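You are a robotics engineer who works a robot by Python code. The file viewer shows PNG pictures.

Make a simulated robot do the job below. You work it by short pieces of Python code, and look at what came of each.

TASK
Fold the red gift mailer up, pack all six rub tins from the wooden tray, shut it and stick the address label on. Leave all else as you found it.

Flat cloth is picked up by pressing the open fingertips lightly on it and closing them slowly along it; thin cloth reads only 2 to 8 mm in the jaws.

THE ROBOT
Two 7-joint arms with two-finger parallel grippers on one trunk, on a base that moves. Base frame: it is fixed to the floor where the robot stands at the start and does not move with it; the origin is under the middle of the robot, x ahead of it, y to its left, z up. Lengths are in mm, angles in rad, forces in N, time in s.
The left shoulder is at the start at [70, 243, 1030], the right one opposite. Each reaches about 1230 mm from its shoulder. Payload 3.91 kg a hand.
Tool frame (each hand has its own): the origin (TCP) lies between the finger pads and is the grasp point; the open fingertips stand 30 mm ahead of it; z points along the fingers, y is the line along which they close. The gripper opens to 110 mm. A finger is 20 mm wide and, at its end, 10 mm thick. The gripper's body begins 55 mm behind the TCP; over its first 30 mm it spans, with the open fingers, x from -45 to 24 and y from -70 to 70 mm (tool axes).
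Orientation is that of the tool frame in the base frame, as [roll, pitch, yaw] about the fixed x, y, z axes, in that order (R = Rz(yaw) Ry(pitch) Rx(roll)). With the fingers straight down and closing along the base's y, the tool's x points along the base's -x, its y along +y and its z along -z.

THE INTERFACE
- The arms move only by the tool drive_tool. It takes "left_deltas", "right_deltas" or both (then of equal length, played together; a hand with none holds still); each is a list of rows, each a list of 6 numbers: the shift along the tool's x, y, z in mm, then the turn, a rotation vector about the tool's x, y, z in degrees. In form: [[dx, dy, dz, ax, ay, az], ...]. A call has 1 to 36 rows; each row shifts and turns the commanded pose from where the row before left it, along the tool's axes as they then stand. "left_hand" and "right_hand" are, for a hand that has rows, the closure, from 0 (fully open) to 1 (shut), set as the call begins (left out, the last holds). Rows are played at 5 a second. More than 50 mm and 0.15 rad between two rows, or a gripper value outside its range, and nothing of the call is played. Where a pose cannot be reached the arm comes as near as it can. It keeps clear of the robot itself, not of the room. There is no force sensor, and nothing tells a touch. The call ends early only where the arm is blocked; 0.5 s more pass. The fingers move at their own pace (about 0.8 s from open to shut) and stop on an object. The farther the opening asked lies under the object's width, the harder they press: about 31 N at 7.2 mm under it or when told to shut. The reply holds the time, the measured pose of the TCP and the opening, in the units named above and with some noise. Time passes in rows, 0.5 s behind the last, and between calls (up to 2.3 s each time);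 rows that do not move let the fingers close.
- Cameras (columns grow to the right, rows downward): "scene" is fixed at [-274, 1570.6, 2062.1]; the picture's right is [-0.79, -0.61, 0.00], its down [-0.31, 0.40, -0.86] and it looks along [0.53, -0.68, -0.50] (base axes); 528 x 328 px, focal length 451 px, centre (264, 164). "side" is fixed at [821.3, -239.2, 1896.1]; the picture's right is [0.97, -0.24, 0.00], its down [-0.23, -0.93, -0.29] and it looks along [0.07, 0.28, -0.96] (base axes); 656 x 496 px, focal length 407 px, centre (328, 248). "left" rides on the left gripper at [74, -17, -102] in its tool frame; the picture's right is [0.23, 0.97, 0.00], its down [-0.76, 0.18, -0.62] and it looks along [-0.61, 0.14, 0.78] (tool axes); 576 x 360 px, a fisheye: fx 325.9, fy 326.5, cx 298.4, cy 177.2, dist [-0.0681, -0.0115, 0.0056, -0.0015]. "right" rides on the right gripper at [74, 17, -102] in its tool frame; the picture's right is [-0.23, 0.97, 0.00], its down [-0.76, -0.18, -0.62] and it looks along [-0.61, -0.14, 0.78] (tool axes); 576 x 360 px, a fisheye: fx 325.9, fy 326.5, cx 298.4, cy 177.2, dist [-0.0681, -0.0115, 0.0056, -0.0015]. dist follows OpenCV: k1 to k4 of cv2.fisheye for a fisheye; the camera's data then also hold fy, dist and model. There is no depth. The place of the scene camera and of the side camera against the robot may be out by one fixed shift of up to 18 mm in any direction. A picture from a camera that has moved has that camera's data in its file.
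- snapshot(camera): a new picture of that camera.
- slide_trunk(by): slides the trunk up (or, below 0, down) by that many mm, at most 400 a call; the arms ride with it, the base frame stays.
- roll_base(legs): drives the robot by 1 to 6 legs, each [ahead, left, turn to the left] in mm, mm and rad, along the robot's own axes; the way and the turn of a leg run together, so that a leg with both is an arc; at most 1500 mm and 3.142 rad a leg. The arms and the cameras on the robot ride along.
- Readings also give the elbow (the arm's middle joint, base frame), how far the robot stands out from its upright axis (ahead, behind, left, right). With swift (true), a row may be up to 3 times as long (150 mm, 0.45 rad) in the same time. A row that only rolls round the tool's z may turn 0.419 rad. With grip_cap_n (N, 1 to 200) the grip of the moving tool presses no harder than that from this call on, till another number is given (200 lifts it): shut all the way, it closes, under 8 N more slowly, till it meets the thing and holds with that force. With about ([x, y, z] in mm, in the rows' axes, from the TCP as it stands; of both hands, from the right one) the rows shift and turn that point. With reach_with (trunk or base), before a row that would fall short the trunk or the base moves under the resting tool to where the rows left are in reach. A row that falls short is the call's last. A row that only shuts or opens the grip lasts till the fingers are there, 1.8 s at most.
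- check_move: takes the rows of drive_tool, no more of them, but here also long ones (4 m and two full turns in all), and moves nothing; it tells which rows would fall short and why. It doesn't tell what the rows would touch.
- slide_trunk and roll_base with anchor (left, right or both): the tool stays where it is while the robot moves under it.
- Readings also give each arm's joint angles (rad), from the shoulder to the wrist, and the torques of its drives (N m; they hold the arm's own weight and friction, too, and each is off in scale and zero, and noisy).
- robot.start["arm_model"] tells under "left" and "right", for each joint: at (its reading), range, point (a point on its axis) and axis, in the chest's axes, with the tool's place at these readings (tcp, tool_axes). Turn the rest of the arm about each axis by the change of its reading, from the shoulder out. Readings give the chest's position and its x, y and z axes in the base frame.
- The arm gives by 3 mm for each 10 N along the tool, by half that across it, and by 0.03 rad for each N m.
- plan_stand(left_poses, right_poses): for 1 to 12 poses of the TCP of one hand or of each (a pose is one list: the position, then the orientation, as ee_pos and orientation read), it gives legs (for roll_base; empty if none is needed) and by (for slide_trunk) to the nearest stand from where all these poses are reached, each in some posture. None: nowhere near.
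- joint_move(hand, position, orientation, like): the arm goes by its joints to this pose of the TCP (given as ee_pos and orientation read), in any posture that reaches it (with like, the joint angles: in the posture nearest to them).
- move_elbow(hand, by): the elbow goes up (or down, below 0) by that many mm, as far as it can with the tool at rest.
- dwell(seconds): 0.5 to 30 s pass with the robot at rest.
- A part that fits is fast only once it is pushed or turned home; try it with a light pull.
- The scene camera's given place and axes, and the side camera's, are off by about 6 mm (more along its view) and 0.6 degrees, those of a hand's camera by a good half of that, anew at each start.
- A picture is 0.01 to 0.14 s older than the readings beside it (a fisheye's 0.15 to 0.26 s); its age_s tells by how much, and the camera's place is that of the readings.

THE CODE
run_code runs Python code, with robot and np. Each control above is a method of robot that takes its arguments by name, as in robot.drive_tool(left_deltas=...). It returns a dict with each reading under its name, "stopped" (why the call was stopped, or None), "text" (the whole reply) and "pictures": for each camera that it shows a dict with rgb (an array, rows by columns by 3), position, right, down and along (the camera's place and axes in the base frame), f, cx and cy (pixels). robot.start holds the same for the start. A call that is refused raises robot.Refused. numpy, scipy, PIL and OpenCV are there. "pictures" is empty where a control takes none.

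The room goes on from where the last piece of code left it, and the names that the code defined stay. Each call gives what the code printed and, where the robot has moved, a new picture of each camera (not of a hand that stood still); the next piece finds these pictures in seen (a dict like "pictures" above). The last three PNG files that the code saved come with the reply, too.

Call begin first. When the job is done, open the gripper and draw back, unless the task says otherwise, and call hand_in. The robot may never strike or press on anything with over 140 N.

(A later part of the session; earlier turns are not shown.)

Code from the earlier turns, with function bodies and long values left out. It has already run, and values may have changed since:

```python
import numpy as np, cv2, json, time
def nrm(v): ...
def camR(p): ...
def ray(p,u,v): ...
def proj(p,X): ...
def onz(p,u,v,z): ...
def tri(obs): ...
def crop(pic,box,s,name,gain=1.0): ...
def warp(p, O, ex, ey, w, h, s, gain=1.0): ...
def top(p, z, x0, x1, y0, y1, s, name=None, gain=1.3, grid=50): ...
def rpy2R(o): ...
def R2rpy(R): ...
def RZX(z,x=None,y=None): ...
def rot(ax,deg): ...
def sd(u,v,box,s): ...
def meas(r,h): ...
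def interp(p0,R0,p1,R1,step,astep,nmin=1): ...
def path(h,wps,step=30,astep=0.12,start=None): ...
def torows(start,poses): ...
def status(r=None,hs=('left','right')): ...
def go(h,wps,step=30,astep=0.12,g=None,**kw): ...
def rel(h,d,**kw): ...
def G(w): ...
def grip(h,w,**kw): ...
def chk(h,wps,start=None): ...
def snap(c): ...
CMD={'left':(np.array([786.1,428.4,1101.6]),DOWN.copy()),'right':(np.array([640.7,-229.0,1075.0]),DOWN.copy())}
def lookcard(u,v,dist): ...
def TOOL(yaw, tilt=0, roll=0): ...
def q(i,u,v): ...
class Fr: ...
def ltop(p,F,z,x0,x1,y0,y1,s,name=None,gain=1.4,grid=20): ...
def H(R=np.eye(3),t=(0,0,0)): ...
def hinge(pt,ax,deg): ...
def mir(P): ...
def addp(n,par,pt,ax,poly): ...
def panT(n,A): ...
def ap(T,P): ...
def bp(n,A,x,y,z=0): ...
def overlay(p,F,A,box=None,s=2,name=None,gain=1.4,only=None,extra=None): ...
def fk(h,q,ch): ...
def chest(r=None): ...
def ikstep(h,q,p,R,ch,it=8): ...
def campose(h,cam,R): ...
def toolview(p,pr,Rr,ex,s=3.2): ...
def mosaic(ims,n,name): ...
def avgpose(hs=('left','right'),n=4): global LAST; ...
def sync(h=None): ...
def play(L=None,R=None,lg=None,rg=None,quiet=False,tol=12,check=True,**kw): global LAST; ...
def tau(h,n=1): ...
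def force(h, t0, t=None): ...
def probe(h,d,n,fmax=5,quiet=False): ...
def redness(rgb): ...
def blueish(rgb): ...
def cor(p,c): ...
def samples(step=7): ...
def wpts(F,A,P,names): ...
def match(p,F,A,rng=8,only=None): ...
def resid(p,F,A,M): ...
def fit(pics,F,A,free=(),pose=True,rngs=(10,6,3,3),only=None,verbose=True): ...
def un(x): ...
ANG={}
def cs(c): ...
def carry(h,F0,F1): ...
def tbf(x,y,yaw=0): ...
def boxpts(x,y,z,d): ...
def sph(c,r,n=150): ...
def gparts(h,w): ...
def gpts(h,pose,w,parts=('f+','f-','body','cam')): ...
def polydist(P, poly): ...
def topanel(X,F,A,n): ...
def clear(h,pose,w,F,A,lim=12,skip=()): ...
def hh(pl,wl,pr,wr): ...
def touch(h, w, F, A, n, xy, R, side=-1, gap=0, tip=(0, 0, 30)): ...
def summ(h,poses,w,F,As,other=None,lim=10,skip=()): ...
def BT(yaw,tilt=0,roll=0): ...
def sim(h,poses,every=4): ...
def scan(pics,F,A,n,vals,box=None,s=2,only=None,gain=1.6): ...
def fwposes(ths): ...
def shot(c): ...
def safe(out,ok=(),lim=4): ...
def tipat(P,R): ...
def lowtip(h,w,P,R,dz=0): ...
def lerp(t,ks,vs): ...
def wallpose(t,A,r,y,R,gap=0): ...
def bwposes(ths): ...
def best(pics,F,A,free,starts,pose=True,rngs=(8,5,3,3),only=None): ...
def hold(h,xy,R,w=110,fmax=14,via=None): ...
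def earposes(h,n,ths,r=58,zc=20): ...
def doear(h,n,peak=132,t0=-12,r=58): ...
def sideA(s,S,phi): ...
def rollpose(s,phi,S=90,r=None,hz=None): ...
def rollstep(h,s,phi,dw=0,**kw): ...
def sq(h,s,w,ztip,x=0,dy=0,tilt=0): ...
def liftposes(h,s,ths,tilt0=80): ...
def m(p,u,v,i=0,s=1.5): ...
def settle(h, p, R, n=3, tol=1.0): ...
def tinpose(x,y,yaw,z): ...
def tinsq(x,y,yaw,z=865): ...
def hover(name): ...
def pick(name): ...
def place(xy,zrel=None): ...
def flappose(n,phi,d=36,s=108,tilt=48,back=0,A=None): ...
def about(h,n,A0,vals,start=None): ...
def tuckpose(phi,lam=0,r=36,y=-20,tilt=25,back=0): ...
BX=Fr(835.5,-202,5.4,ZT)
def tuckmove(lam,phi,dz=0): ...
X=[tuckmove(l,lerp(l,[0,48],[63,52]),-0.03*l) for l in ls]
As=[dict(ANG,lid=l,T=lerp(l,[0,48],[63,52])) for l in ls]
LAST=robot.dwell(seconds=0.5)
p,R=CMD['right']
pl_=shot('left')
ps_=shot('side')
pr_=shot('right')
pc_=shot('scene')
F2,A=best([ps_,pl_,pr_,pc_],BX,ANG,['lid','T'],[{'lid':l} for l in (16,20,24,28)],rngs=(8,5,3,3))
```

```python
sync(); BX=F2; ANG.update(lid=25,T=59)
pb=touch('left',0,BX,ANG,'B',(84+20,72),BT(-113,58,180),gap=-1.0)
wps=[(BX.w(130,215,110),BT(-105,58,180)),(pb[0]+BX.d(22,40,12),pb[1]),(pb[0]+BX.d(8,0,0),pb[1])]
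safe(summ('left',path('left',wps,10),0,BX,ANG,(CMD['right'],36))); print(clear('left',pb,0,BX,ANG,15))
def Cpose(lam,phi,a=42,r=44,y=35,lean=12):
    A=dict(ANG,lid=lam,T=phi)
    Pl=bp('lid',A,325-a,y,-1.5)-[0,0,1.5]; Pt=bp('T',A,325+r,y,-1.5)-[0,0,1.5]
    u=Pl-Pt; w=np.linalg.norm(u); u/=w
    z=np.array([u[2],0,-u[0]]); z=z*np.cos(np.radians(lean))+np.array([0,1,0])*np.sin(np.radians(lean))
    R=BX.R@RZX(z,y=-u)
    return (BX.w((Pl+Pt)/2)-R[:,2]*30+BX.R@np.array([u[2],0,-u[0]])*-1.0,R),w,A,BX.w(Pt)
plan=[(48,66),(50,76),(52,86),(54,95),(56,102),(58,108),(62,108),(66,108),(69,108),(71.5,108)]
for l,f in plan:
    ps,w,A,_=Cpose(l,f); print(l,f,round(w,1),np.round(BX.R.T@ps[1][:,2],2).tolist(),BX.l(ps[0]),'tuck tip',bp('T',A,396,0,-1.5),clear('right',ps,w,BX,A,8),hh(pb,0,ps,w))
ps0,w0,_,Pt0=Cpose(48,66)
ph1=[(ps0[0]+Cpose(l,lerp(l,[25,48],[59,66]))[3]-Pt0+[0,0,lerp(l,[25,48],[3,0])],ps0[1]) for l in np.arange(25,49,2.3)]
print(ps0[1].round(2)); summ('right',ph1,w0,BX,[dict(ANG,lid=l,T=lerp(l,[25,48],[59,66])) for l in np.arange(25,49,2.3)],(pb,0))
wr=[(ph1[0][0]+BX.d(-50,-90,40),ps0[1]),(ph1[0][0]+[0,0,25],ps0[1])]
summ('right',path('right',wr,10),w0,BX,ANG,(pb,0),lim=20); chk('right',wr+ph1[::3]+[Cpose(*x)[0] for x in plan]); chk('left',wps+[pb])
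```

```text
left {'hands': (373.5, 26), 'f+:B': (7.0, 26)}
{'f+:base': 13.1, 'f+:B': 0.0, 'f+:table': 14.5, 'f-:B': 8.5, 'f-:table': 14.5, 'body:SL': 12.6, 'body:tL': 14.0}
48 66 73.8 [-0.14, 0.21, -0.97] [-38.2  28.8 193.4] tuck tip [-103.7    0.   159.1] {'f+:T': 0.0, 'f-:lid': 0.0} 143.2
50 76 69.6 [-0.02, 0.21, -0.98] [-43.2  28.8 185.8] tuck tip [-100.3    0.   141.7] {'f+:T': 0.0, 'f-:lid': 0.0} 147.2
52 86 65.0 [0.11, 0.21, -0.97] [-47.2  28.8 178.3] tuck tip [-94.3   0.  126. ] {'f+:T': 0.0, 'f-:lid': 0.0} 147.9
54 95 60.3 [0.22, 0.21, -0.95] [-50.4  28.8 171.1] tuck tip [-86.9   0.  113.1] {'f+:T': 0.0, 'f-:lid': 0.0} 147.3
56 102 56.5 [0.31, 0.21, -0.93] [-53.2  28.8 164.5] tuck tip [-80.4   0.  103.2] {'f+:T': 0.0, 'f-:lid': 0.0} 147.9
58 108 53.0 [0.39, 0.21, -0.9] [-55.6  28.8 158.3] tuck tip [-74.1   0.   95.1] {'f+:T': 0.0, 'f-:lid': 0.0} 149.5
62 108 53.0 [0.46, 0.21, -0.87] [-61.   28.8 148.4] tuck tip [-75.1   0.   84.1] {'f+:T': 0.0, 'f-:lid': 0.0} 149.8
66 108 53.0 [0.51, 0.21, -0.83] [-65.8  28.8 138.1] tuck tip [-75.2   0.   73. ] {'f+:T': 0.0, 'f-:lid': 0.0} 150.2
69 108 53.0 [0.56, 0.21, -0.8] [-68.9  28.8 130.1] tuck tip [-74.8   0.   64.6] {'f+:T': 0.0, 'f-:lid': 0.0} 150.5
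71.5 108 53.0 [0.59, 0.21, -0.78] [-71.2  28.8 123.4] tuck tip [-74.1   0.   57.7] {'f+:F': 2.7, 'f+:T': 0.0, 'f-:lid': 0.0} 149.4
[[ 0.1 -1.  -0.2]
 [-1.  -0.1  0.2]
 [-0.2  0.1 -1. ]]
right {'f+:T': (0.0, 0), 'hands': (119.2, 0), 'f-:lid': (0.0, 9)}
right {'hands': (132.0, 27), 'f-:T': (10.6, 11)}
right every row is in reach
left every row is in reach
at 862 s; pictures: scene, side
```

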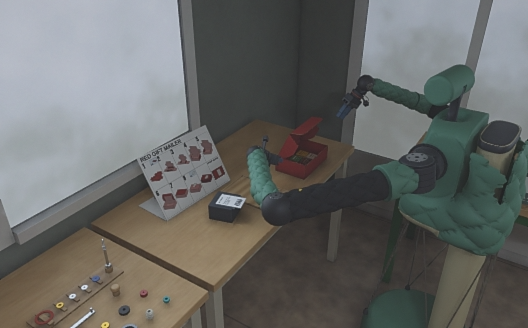

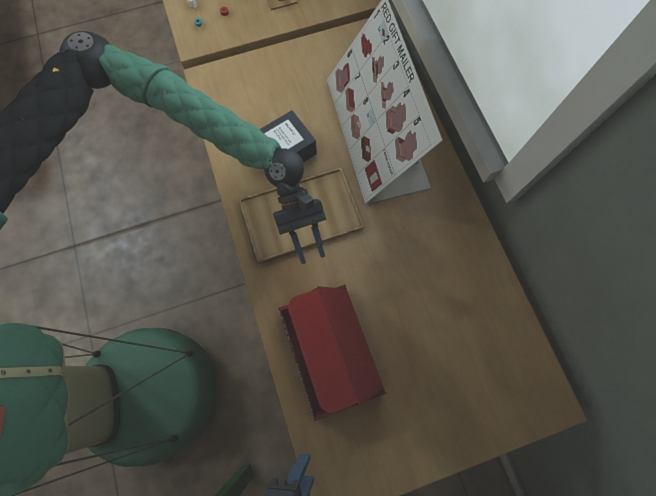

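```python
import inspect
status()
print(plan, w0)
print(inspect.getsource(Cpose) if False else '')
for n in ['wps','pb','wr','ph1']:
    v=globals()[n]
    print(n, v if not isinstance(v,list) else [np.round(x[0],1) for x in v])
print(ANG)
import glob
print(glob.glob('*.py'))
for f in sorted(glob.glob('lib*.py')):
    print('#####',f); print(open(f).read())
```

```text
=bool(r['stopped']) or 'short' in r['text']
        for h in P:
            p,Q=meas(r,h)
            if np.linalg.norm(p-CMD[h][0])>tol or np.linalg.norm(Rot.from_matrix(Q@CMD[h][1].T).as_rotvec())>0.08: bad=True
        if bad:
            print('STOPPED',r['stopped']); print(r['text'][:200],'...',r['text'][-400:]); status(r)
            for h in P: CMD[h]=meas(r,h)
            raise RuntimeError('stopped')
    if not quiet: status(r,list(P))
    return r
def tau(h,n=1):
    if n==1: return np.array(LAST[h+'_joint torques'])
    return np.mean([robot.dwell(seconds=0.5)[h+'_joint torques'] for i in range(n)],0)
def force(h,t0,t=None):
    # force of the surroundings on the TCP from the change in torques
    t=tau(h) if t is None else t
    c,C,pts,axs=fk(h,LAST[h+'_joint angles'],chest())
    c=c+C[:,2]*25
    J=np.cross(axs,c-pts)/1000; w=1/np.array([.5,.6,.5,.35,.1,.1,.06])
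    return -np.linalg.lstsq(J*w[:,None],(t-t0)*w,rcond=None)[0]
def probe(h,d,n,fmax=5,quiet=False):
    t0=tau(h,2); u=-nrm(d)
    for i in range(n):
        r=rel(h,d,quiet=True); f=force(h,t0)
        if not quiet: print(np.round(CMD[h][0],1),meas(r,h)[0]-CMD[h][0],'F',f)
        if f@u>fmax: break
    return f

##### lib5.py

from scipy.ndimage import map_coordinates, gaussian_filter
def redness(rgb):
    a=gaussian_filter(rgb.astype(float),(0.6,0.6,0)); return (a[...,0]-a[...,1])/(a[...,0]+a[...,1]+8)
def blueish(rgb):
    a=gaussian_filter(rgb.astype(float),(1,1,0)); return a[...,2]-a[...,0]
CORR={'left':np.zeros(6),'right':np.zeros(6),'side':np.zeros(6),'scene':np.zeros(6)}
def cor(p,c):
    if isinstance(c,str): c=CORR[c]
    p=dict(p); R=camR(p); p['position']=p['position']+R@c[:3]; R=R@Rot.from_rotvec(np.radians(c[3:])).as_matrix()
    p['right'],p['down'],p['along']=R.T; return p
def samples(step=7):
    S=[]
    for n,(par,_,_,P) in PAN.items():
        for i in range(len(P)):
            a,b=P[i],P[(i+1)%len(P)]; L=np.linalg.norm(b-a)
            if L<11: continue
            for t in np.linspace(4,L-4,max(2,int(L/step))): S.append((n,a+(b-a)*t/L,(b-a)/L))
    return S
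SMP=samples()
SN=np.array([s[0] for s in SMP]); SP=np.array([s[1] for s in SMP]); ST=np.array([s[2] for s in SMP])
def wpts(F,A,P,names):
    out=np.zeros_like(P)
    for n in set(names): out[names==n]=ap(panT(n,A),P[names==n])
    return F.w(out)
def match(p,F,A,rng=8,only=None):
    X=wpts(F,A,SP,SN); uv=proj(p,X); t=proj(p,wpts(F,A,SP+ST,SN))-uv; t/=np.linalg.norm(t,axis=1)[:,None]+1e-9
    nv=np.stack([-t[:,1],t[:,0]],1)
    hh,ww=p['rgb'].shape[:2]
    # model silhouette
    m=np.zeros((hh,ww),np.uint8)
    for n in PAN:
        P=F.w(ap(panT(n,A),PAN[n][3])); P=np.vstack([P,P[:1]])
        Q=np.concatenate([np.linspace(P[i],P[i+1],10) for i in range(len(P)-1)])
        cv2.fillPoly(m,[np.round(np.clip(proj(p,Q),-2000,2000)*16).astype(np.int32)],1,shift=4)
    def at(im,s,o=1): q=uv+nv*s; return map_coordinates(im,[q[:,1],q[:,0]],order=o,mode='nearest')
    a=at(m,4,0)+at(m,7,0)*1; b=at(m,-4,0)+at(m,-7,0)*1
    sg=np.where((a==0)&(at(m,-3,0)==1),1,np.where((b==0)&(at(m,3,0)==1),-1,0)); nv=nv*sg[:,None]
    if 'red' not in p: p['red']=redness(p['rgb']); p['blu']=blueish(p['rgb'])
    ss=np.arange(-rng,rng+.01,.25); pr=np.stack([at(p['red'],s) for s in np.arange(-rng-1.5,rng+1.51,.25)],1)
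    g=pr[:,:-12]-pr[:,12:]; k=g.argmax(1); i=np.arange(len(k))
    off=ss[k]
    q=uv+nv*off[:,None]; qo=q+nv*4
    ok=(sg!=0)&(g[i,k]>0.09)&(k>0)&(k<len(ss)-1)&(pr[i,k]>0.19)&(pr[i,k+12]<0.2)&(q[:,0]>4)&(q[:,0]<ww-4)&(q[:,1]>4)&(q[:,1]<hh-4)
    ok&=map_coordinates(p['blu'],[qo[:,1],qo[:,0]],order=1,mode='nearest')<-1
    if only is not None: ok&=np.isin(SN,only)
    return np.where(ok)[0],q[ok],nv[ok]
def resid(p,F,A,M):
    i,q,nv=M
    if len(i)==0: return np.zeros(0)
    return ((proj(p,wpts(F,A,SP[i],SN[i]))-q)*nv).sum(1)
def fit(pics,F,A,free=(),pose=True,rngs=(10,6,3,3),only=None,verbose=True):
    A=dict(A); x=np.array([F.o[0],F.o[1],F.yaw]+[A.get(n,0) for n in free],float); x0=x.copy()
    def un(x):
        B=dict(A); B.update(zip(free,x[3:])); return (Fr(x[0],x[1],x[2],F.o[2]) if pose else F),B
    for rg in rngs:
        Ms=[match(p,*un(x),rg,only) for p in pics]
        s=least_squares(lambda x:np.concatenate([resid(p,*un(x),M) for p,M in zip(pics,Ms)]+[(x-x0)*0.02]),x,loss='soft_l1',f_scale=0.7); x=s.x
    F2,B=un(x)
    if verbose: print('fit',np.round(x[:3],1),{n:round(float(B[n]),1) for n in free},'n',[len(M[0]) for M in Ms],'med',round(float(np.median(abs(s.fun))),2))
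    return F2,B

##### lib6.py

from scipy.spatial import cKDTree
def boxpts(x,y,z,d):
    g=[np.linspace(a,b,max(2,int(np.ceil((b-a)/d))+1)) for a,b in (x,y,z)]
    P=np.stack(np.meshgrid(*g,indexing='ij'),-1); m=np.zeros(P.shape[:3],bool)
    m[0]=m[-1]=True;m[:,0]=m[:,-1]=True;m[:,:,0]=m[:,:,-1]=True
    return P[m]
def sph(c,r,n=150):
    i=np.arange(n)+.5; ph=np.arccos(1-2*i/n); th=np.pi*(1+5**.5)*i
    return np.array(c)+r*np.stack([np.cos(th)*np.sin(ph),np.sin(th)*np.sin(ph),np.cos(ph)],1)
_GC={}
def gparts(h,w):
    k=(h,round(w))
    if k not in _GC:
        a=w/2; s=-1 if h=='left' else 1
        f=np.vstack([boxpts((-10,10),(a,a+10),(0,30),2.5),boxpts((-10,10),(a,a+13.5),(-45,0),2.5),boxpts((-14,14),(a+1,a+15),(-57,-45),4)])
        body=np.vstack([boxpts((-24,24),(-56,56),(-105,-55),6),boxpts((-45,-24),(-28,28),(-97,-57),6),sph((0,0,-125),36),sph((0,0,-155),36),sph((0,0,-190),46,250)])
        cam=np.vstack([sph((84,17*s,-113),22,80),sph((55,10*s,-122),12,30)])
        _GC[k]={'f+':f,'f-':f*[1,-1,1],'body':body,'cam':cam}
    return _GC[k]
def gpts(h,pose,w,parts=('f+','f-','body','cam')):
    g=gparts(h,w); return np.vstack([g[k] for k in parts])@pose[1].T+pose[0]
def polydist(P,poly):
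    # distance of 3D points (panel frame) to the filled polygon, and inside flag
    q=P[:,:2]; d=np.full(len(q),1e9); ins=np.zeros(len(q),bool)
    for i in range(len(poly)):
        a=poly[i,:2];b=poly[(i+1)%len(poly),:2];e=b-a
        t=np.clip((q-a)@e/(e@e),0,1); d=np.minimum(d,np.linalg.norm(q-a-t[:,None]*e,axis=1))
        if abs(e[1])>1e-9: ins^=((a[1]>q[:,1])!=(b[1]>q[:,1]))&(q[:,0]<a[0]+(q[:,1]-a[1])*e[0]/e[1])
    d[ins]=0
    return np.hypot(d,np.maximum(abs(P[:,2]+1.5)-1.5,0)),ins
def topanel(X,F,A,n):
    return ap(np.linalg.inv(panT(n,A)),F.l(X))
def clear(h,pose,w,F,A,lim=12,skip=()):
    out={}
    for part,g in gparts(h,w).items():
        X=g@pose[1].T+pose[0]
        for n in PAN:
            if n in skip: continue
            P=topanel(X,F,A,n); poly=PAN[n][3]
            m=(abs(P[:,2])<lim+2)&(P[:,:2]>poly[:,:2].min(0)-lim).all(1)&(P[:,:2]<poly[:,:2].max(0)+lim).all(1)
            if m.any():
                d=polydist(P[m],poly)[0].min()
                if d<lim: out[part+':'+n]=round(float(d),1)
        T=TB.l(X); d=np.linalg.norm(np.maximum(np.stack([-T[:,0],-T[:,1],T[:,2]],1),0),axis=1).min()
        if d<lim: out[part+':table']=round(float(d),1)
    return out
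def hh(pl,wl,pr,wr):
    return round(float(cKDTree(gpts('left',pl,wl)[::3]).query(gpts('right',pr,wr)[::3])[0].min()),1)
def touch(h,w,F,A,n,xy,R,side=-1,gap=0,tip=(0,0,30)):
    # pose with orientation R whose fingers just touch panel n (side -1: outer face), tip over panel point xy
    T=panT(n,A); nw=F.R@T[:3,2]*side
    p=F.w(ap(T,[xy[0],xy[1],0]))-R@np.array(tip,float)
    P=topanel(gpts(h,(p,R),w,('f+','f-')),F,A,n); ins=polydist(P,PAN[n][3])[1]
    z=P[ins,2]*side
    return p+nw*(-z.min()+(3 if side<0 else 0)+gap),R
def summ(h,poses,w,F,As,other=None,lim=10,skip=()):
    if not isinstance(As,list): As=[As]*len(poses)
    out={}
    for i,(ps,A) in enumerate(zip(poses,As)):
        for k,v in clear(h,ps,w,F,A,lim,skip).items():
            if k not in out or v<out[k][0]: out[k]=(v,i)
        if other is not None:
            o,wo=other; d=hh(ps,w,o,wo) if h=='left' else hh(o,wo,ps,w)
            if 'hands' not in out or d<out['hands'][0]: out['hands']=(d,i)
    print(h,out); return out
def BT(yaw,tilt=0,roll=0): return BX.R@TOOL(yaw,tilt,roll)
at 862 s; pictures: none, as the robot has not moved
```

```python
status()
print(plan, w0)
for n in ['wps','pb','wr','ph1']:
    v=globals()[n]
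    print(n, np.round(BX.l(v[0]),1) if not isinstance(v,list) else [np.round(BX.l(x[0]),1) for x in v])
print(ANG)
for l,f in plan:
    ps,w,A,Pt=Cpose(l,f); print(l,f,np.round(BX.l(ps[0]),1),round(w,1),np.round(Pt,1), np.round(BX.R.T@ps[1][:,2],2), np.round(BX.R.T@ps[1][:,1],2),np.round(BX.R.T@ps[1][:,0],2))
P={c:shot(c) for c in ['side','scene','left','right']}
mosaic([P[c]['rgb'] for c in P],2,'m.png')
```

```text
left p [842.8  33.  975.5] err [0. 0. 0.] aerr [ 0. -0. -0.] w 35.8 z [0.08, -0.86, -0.5] q [1.41, 1.02, -1.57, 1.83, 2.35, -0.75, 2.02] elb [451.0, 532.0, 1136.0]
right p [ 731.6 -407.2 1092.6] err [0. 0. 0.] aerr [ 0. -0.  0.] w 35.4 z [0.36, 0.44, -0.82] q [0.97, 1.09, -0.7, 2.23, 1.46, -1.38, 1.18] elb [382.0, -864.0, 1057.0]
[(48, 66), (50, 76), (52, 86), (54, 95), (56, 102), (58, 108), (62, 108), (66, 108), (69, 108), (71.5, 108)] 73.7676287133192
wps [array([130., 215., 110.]), array([129.4, 135.4,  47.9]), array([115.4,  95.4,  35.9])]
pb [107.4  95.4  35.9]
wr [array([-38.3, -61.2, 298. ]), array([ 11.7,  28.8, 283. ])]
ph1 [array([ 11.7,  28.8, 258. ]), array([  5.5,  28.8, 252.5]), array([ -0.4,  28.8, 246.7]), array([ -6.1,  28.8, 240.8]), array([-11.6,  28.8, 234.6]), array([-16.7,  28.8, 228.1]), array([-21.6,  28.8, 221.5]), array([-26.2,  28.8, 214.7]), array([-30.5,  28.8, 207.8]), array([-34.5,  28.8, 200.6]), array([-38.2,  28.8, 193.4])]
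{'F': 90, 'B': 90, 'lid': 25, 'DR': 95, 'eFR': 90, 'eBR': 90, 'eFL': 90, 'eBL': 90, 'SR': 90, 'tR': 90, 'IR': 90, 'SL': 90, 'tL': 90, 'IL': 90, 'DL': 91, 'T': 59}
48 66 [-38.2  28.8 193.4] 73.8 [ 754.9 -170.9 1011.1] [-0.1  0.2 -1. ] [-1.   0.   0.1] [-0.  -1.  -0.2]
50 76 [-43.2  28.8 185.8] 69.6 [ 755.5 -170.9  998.7] [-0.   0.2 -1. ] [-1.  0.  0.] [-0.  -1.  -0.2]
52 86 [-47.2  28.8 178.3] 65.0 [ 757.8 -170.7  987.2] [ 0.1  0.2 -1. ] [-1.  -0.  -0.1] [ 0.  -1.  -0.2]
54 95 [-50.4  28.8 171.1] 60.3 [ 760.9 -170.4  977.3] [ 0.2  0.2 -0.9] [-1.  -0.  -0.2] [ 0.1 -1.  -0.2]
56 102 [-53.2  28.8 164.5] 56.5 [ 763.7 -170.1  969.4] [ 0.3  0.2 -0.9] [-0.9  0.  -0.3] [ 0.1 -1.  -0.2]
58 108 [-55.6  28.8 158.3] 53.0 [ 766.3 -169.9  962.4] [ 0.4  0.2 -0.9] [-0.9  0.  -0.4] [ 0.1 -1.  -0.2]
62 108 [-61.   28.8 148.4] 53.0 [ 763.6 -170.1  951.8] [ 0.5  0.2 -0.9] [-0.9 -0.  -0.5] [ 0.1 -1.  -0.2]
66 108 [-65.8  28.8 138.1] 53.0 [ 761.6 -170.3  940.9] [ 0.5  0.2 -0.8] [-0.8 -0.  -0.5] [ 0.1 -1.  -0.2]
69 108 [-68.9  28.8 130.1] 53.0 [ 760.6 -170.4  932.7] [ 0.6  0.2 -0.8] [-0.8  0.  -0.6] [ 0.1 -1.  -0.2]
71.5 108 [-71.2  28.8 123.4] 53.0 [ 760.  -170.5  925.8] [ 0.6  0.2 -0.8] [-0.8  0.  -0.6] [ 0.1 -1.  -0.2]
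Traceback (most recent call last):
  File "code94", line 11, in <module>
    mosaic([P[c]['rgb'] for c in P],2,'m.png')
    ~~~~~~^^^^^^^^^^^^^^^^^^^^^^^^^^^^^^^^^^^^
  File "code18", line 20, in mosaic
    Image.fromarray(np.vstack([np.hstack(ims[i:i+n]) for i in range(0,len(ims),n)])).save(name)
                               ~~~~~~~~~^^^^^^^^^^^^
ValueError: all the input array dimensions except for the concatenation axis must match exactly, but along dimension 0, the array at index 0 has size 496 and the array at index 1 has size 328
at 863 s; pictures: scene, side
```

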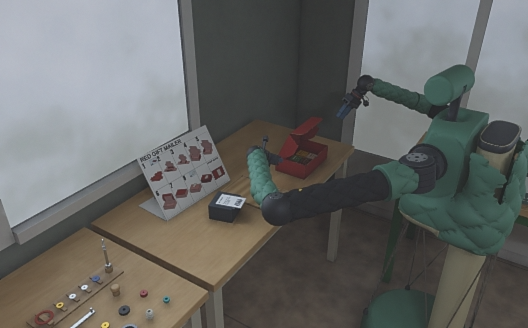

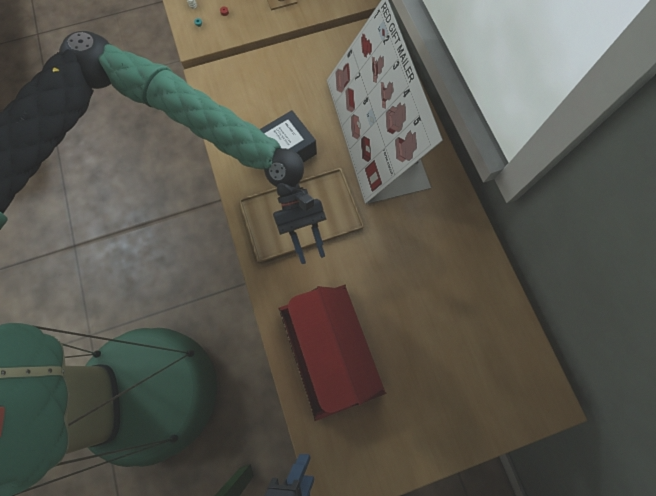

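```python
go('left',wps,g=1)
go('right',wr,g=G(w0))
P={c:shot(c) for c in ['side','left','right']}
F2,A2=fit(list(P.values()),BX,ANG,free=('lid','T'))
a=overlay(P['left'],BX,ANG,s=1.5); b=overlay(P['right'],BX,ANG,s=1.5)
mosaic([np.array(a),np.array(b)],1,'m.png')
```

```text
left p [944.2 -94.  877.6] err [ 1.  -0.6 -0.9] aerr [-0.1  0.1  0.2] w 0.0 z [-0.26, -0.81, -0.53] q [1.32, 0.6, -1.53, 1.32, 2.41, -1.12, 1.66] elb [594.0, 368.0, 1066.0]
right p [ 846.7 -168.2 1126.4] err [0.9 0.8 0.8] aerr [-0.1  0.  -0.2] w 73.4 z [-0.16, 0.19, -0.97] q [1.49, 0.5, -1.21, 1.66, 1.75, -1.77, -0.44] elb [634.0, -624.0, 1164.0]
fit [ 835.8 -198.3    5.6] {'lid': 25.3, 'T': 58.5} n [131, 77, 96] med 0.5
at 872 s; pictures: scene, right, left, side, m.png
```

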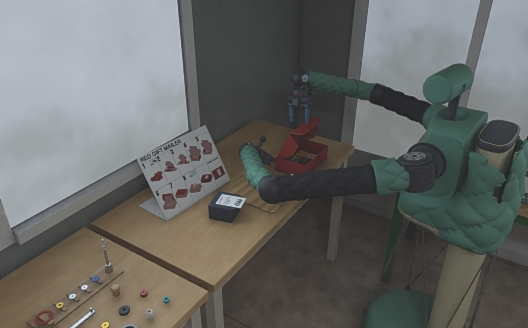

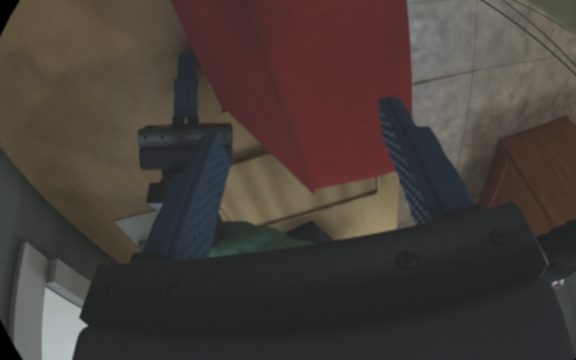

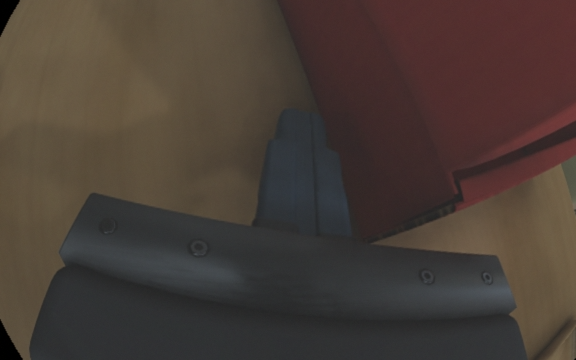

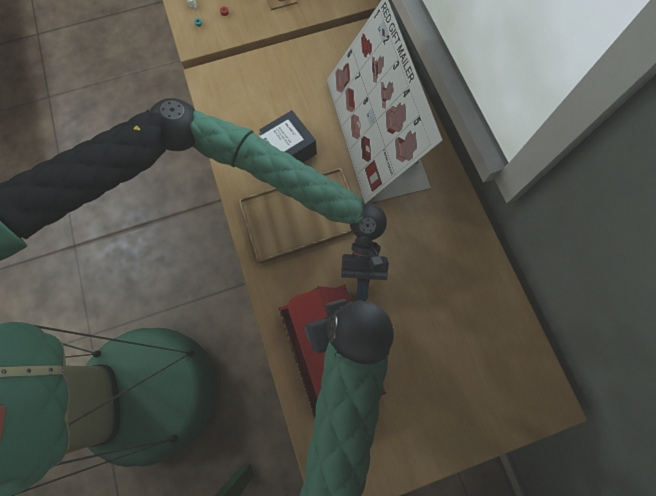

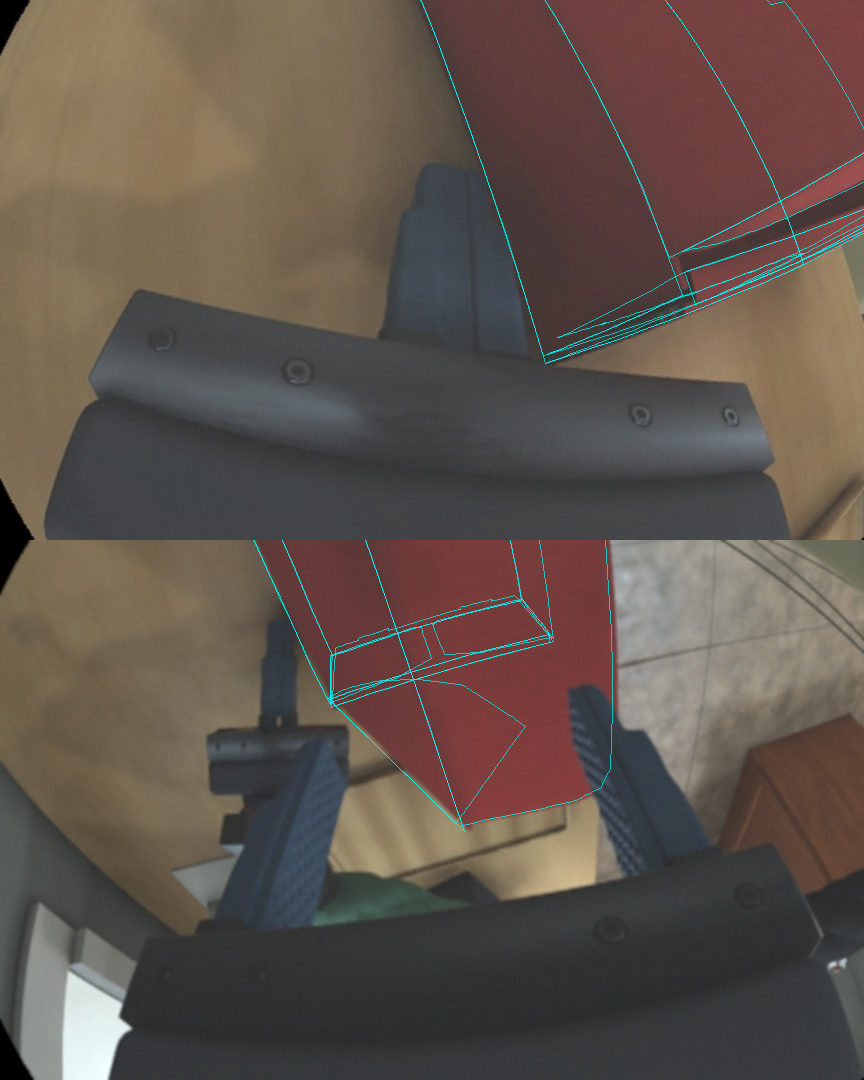

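```python
BX=Fr(836.3,-198.5,5.3,BX.o[2])
go('left',[pb],step=4,quiet=True)
settle('left',*pb)
go('right',ph1,step=8)
P={c:shot(c) for c in ['side','left','right']}
A=dict(ANG,lid=48,T=66)
F2,A2=fit(list(P.values()),BX,A,free=('lid','T'))
a=overlay(P['left'],BX,A,s=1.5); b=overlay(P['right'],BX,A,s=1.5)
mosaic([np.array(a),np.array(b)],1,'m.png')
overlay(P['side'],BX,A,box=(240,250,420,440),s=4,name='s.png');
```

```text
right p [ 796.6 -172.9 1036.6] err [0.5 0.6 0.6] aerr [-0.1 -0.2 -0.2] w 73.8 z [-0.15, 0.19, -0.97] q [1.39, 0.57, -1.25, 1.82, 1.67, -1.68, -0.39] elb [613.0, -654.0, 1112.0]
fit [ 834.8 -197.2    5.5] {'lid': 48.6, 'T': 68.6} n [236, 69, 76] med 0.51
at 881 s; pictures: scene, right, left, side, m.png, s.png
```

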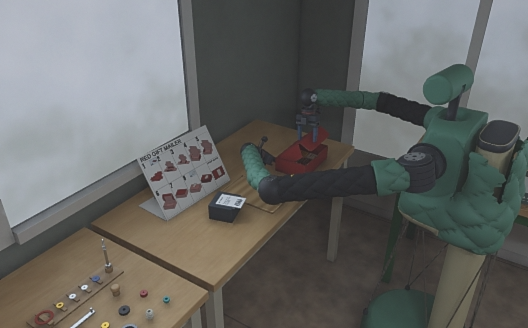

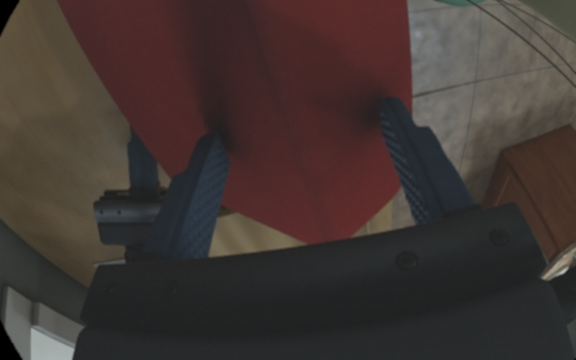

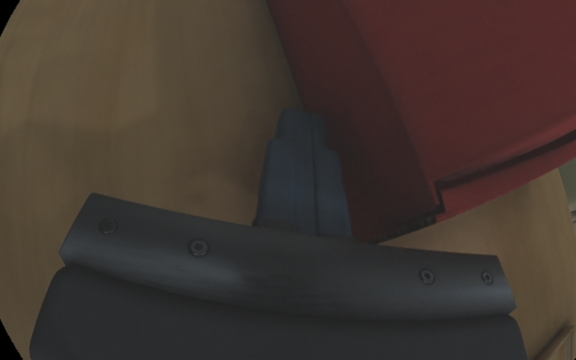

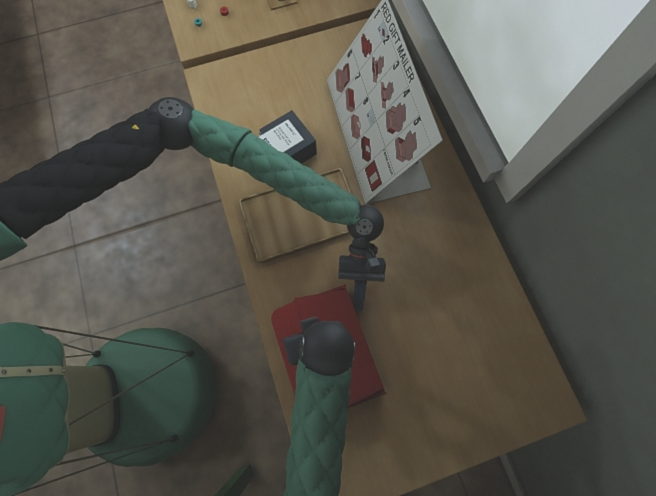

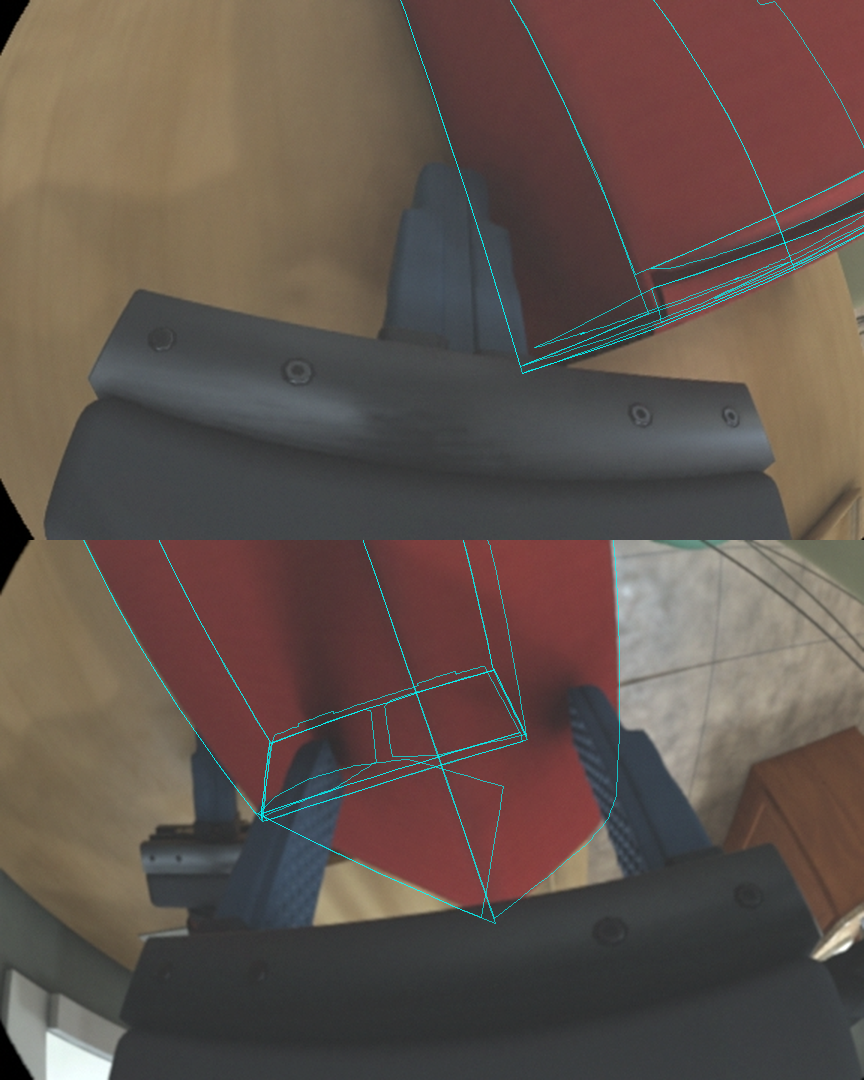

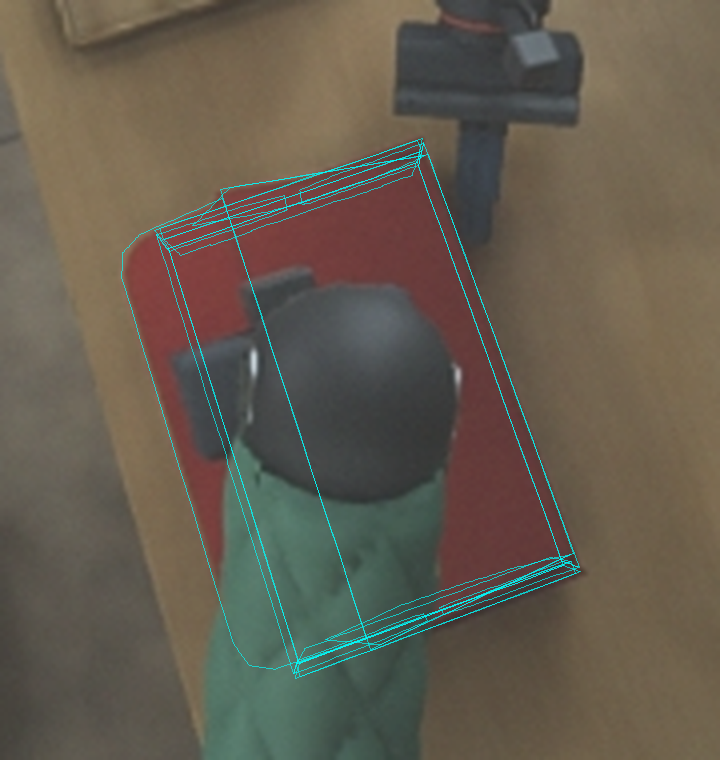

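```python
def look(A,free=('lid','T')):
    global P
    P={c:shot(c) for c in ['side','left','right','scene']}
    F2,A2=fit([P[c] for c in ['side','left','right']],BX,A,free=free)
    a=overlay(P['left'],BX,A,s=1.5); b=overlay(P['right'],BX,A,s=1.5)
    mosaic([np.array(a),np.array(b)],1,'m.png')
    a=overlay(P['side'],BX,A,box=(240,250,420,440),s=4,only=[]); b=overlay(P['scene'],BX,A,box=(255,100,345,195),s=8,only=[],gain=1.8)
    mosaic([np.array(a),np.array(b)],2,'s.png')
    return F2,A2
for l,f in plan[1:6]:
    ps,w,A,Pt=Cpose(l,f)
    go('right',[ps],step=4,astep=0.05,g=G(w),quiet=True)
    print(l,f,w,LAST['right_width'])
status()
F2,A2=look(A)
```

```text
50 76 69.62679782228521 70.2
52 86 64.95673596936257 65.2
54 95 60.330612525936566 60.8
56 102 56.47438423157504 57.1
58 108 53.00128627183528 53.6
left p [937.2 -94.1 877.6] err [ 1.7  0.4 -2.4] aerr [-0.2  0.   0.3] w 0.0 z [-0.26, -0.81, -0.53] q [1.32, 0.61, -1.55, 1.35, 2.42, -1.1, 1.67] elb [592.0, 370.0, 1070.0]
right p [ 777.1 -176.9 1000.9] err [-1.2 -1.9  0. ] aerr [-0.1  0.2 -0. ] w 53.6 z [0.37, 0.24, -0.9] q [1.34, 0.67, -1.32, 2.11, 1.12, -1.44, -0.31] elb [581.0, -702.0, 1092.0]
fit [ 840.3 -197.1    5.4] {'lid': 60.4, 'T': 101.5} n [402, 76, 95] med 0.5
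at 887 s; pictures: scene, right, side, m.png, s.png
```

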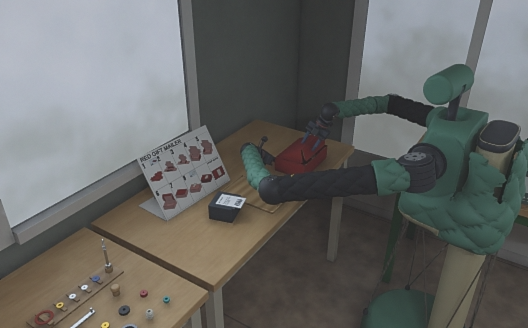

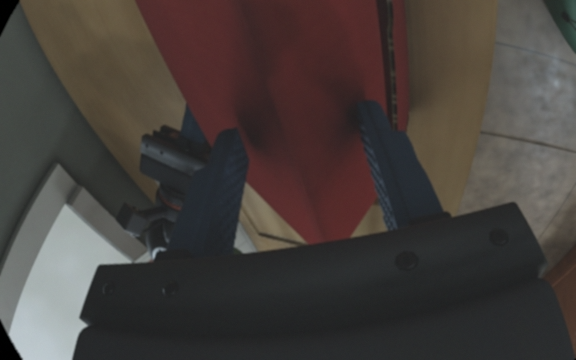

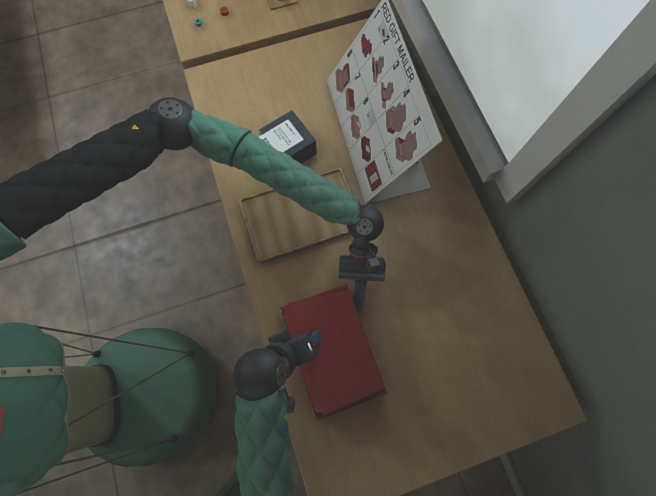

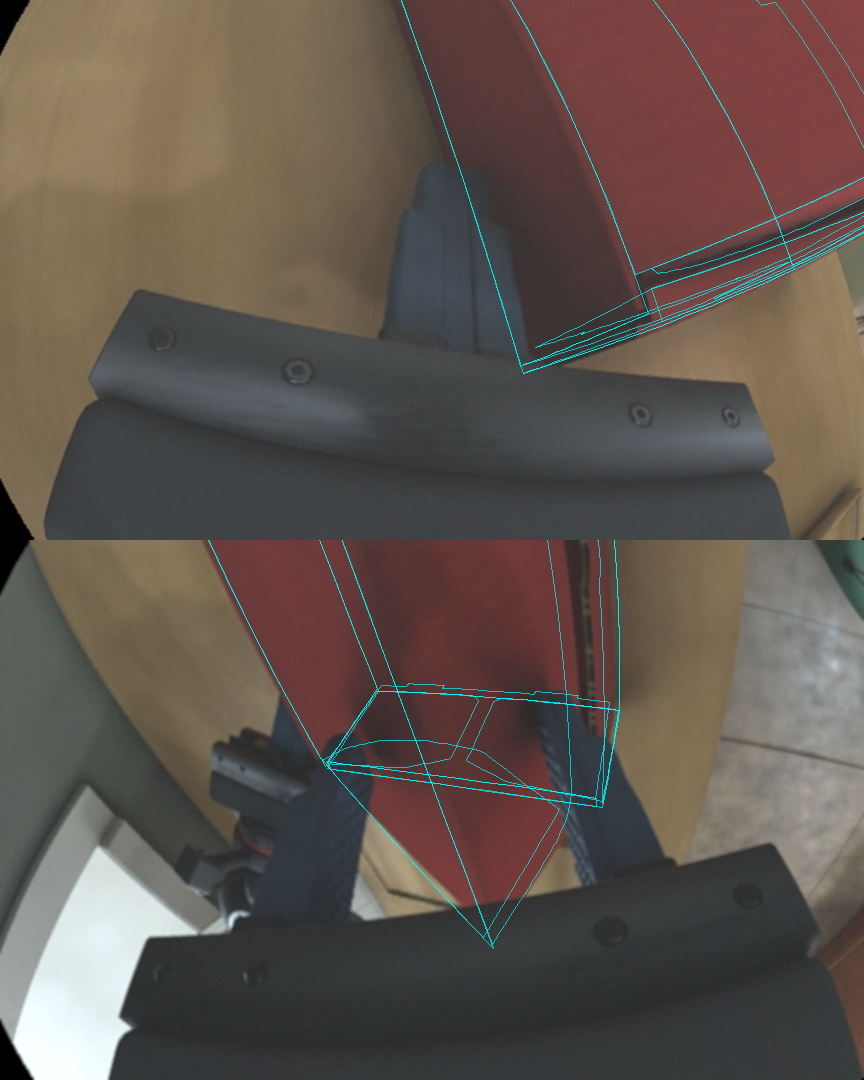

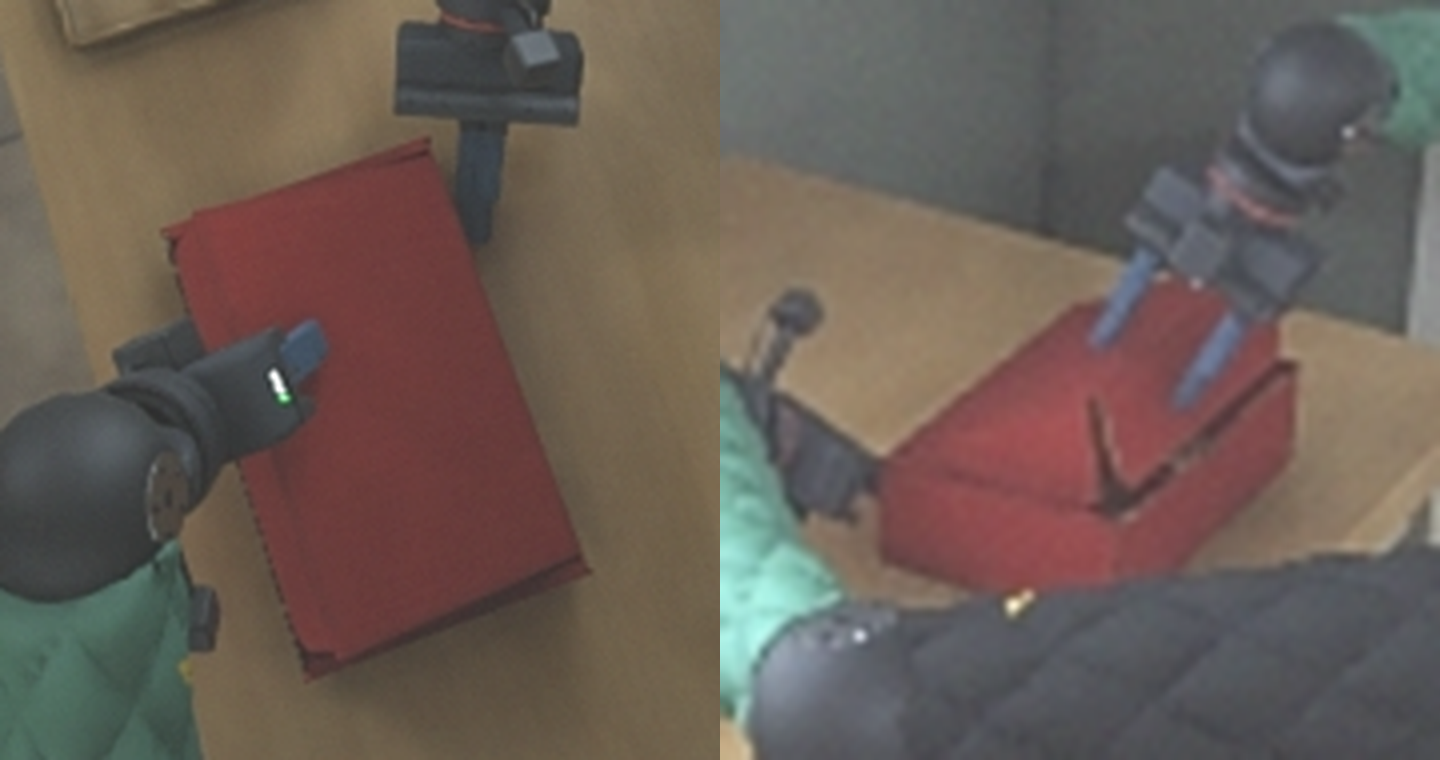

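```python
BX=F2
print('tip',bp('T',A2,396,0,-3))
for l,f in [(59,108),(59,111)]:
    ps,w,A,Pt=Cpose(l,f); print(BX.l(ps[0]),w,bp('T',A,396,0,-3),BX.l(CMD['right'][0]))
ps,w,A,Pt=Cpose(59,110)
go('right',[ps],step=3,astep=0.05,g=G(w))
F2,A2=look(A)
print('tip',bp('T',A2,396,0,-3))
```

```text
tip [-84.    0.   91.3]
[-57.   28.8 155.8] 53.001286271835276 [-75.9   0.   92.7] [-59.6  27.8 158.3]
[-56.6  28.8 155.2] 51.209847337107014 [-72.3   0.   91.8] [-59.6  27.8 158.3]
right p [ 780.7 -174.5  999.4] err [-0.4 -0.8  1.4] aerr [-0.1  0.3 -0. ] w 52.7 z [0.4, 0.25, -0.88] q [1.33, 0.67, -1.32, 2.12, 1.08, -1.42, -0.31] elb [575.0, -702.0, 1090.0]
fit [ 839.5 -197.1    5.4] {'lid': 61.2, 'T': 109.8} n [322, 72, 98] med 0.5
tip [-74.2   0.   86.1]
at 889 s; pictures: scene, right, side, m.png, s.png
```

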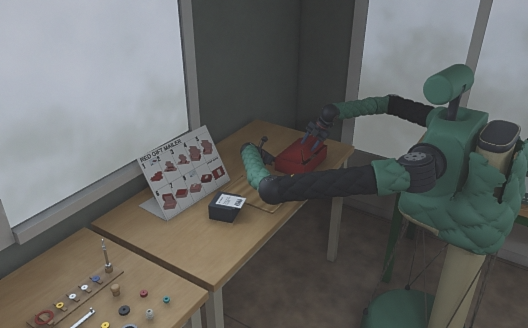

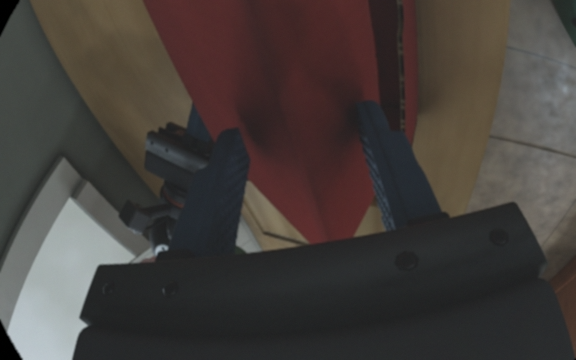

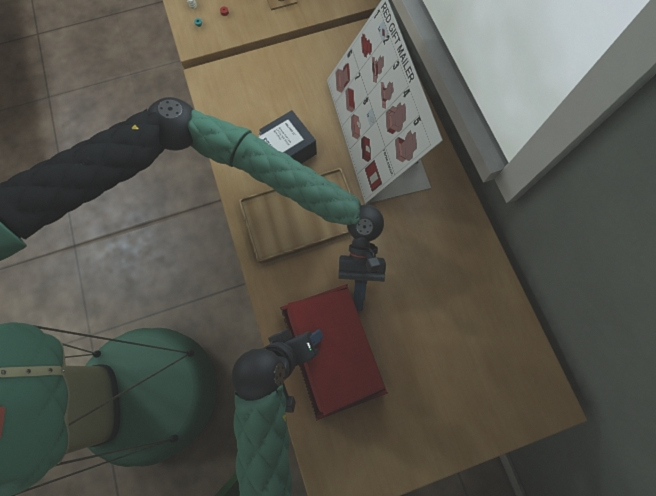

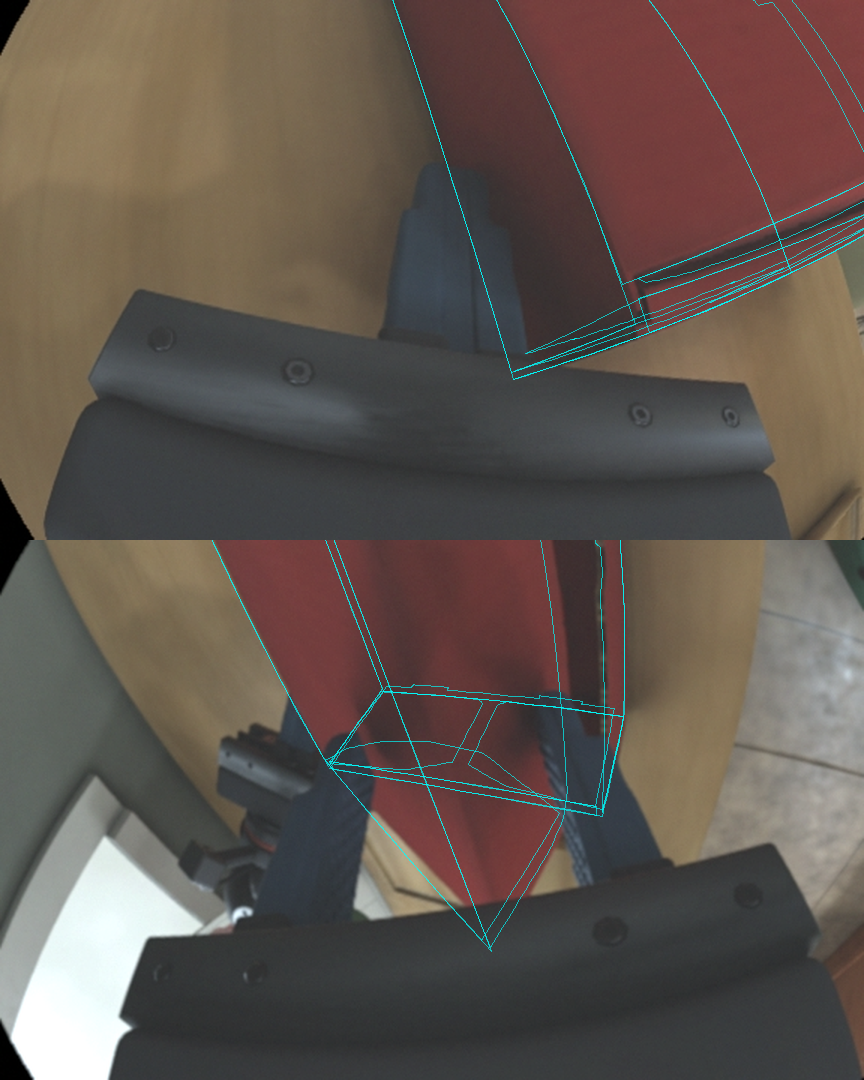

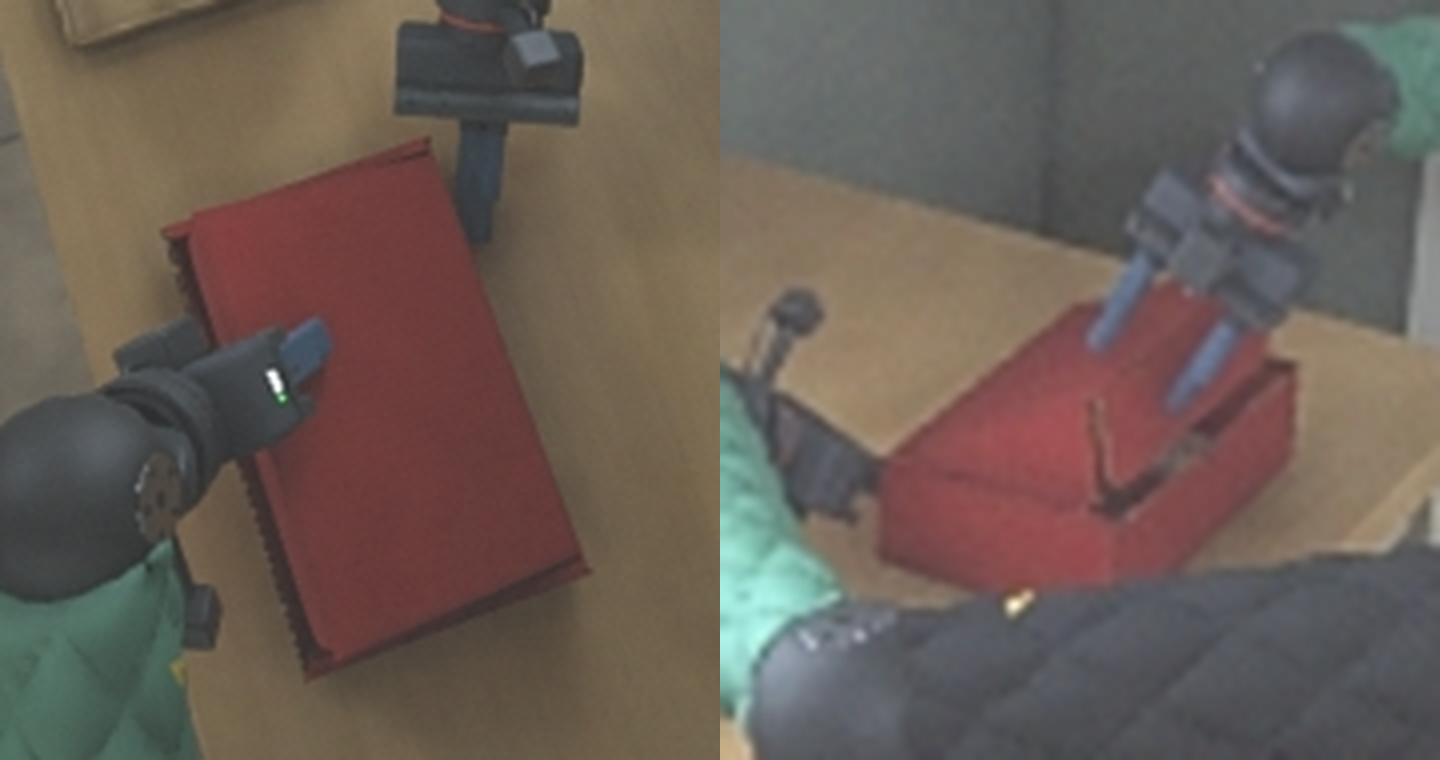

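```python
X=[]
for l,f in [(61,109),(63,109),(65,108),(67,108),(68.5,107)]:
    ps,w,A,Pt=Cpose(l,f); X.append(ps); print(BX.l(ps[0]),w,bp('T',A,396,0,-3),clear('right',ps,52.5,BX,A,8))
go('right',X,step=3,astep=0.05)
F2,A2=look(A)
print('tip',bp('T',A2,396,0,-3))
```

```text
[-59.6  28.8 150.7] 52.408100044993354 [-75.2   0.   86.9] {'f+:T': 0.0, 'f-:lid': 0.0}
[-62.2  28.8 145.6] 52.40810004499332 [-75.4   0.   81.3] {'f+:T': 0.0, 'f-:lid': 0.0}
[-64.7  28.8 140.7] 53.001286271835255 [-76.7   0.   75.9] {'f+:T': 0.0, 'f-:lid': 0.0}
[-66.9  28.8 135.4] 53.0012862718353 [-76.6   0.   70.3] {'f+:T': 0.0, 'f-:lid': 0.0}
[-68.6  28.8 131.7] 53.590451379461925 [-77.6   0.   66.2] {'f+:T': 0.0, 'f-:lid': 0.0}
right p [ 770.  -176.6  974.8] err [ 0.7 -1.8  0.5] aerr [-0.3  0.  -0.1] w 50.3 z [0.52, 0.25, -0.81] q [1.28, 0.7, -1.36, 2.18, 0.87, -1.38, -0.26] elb [566.0, -712.0, 1067.0]
fit [ 840.2 -197.     5.4] {'lid': 69.8, 'T': 109.0} n [365, 74, 74] med 0.73
tip [-74.8   0.   62.4]
at 892 s; pictures: scene, right, side, m.png, s.png
```

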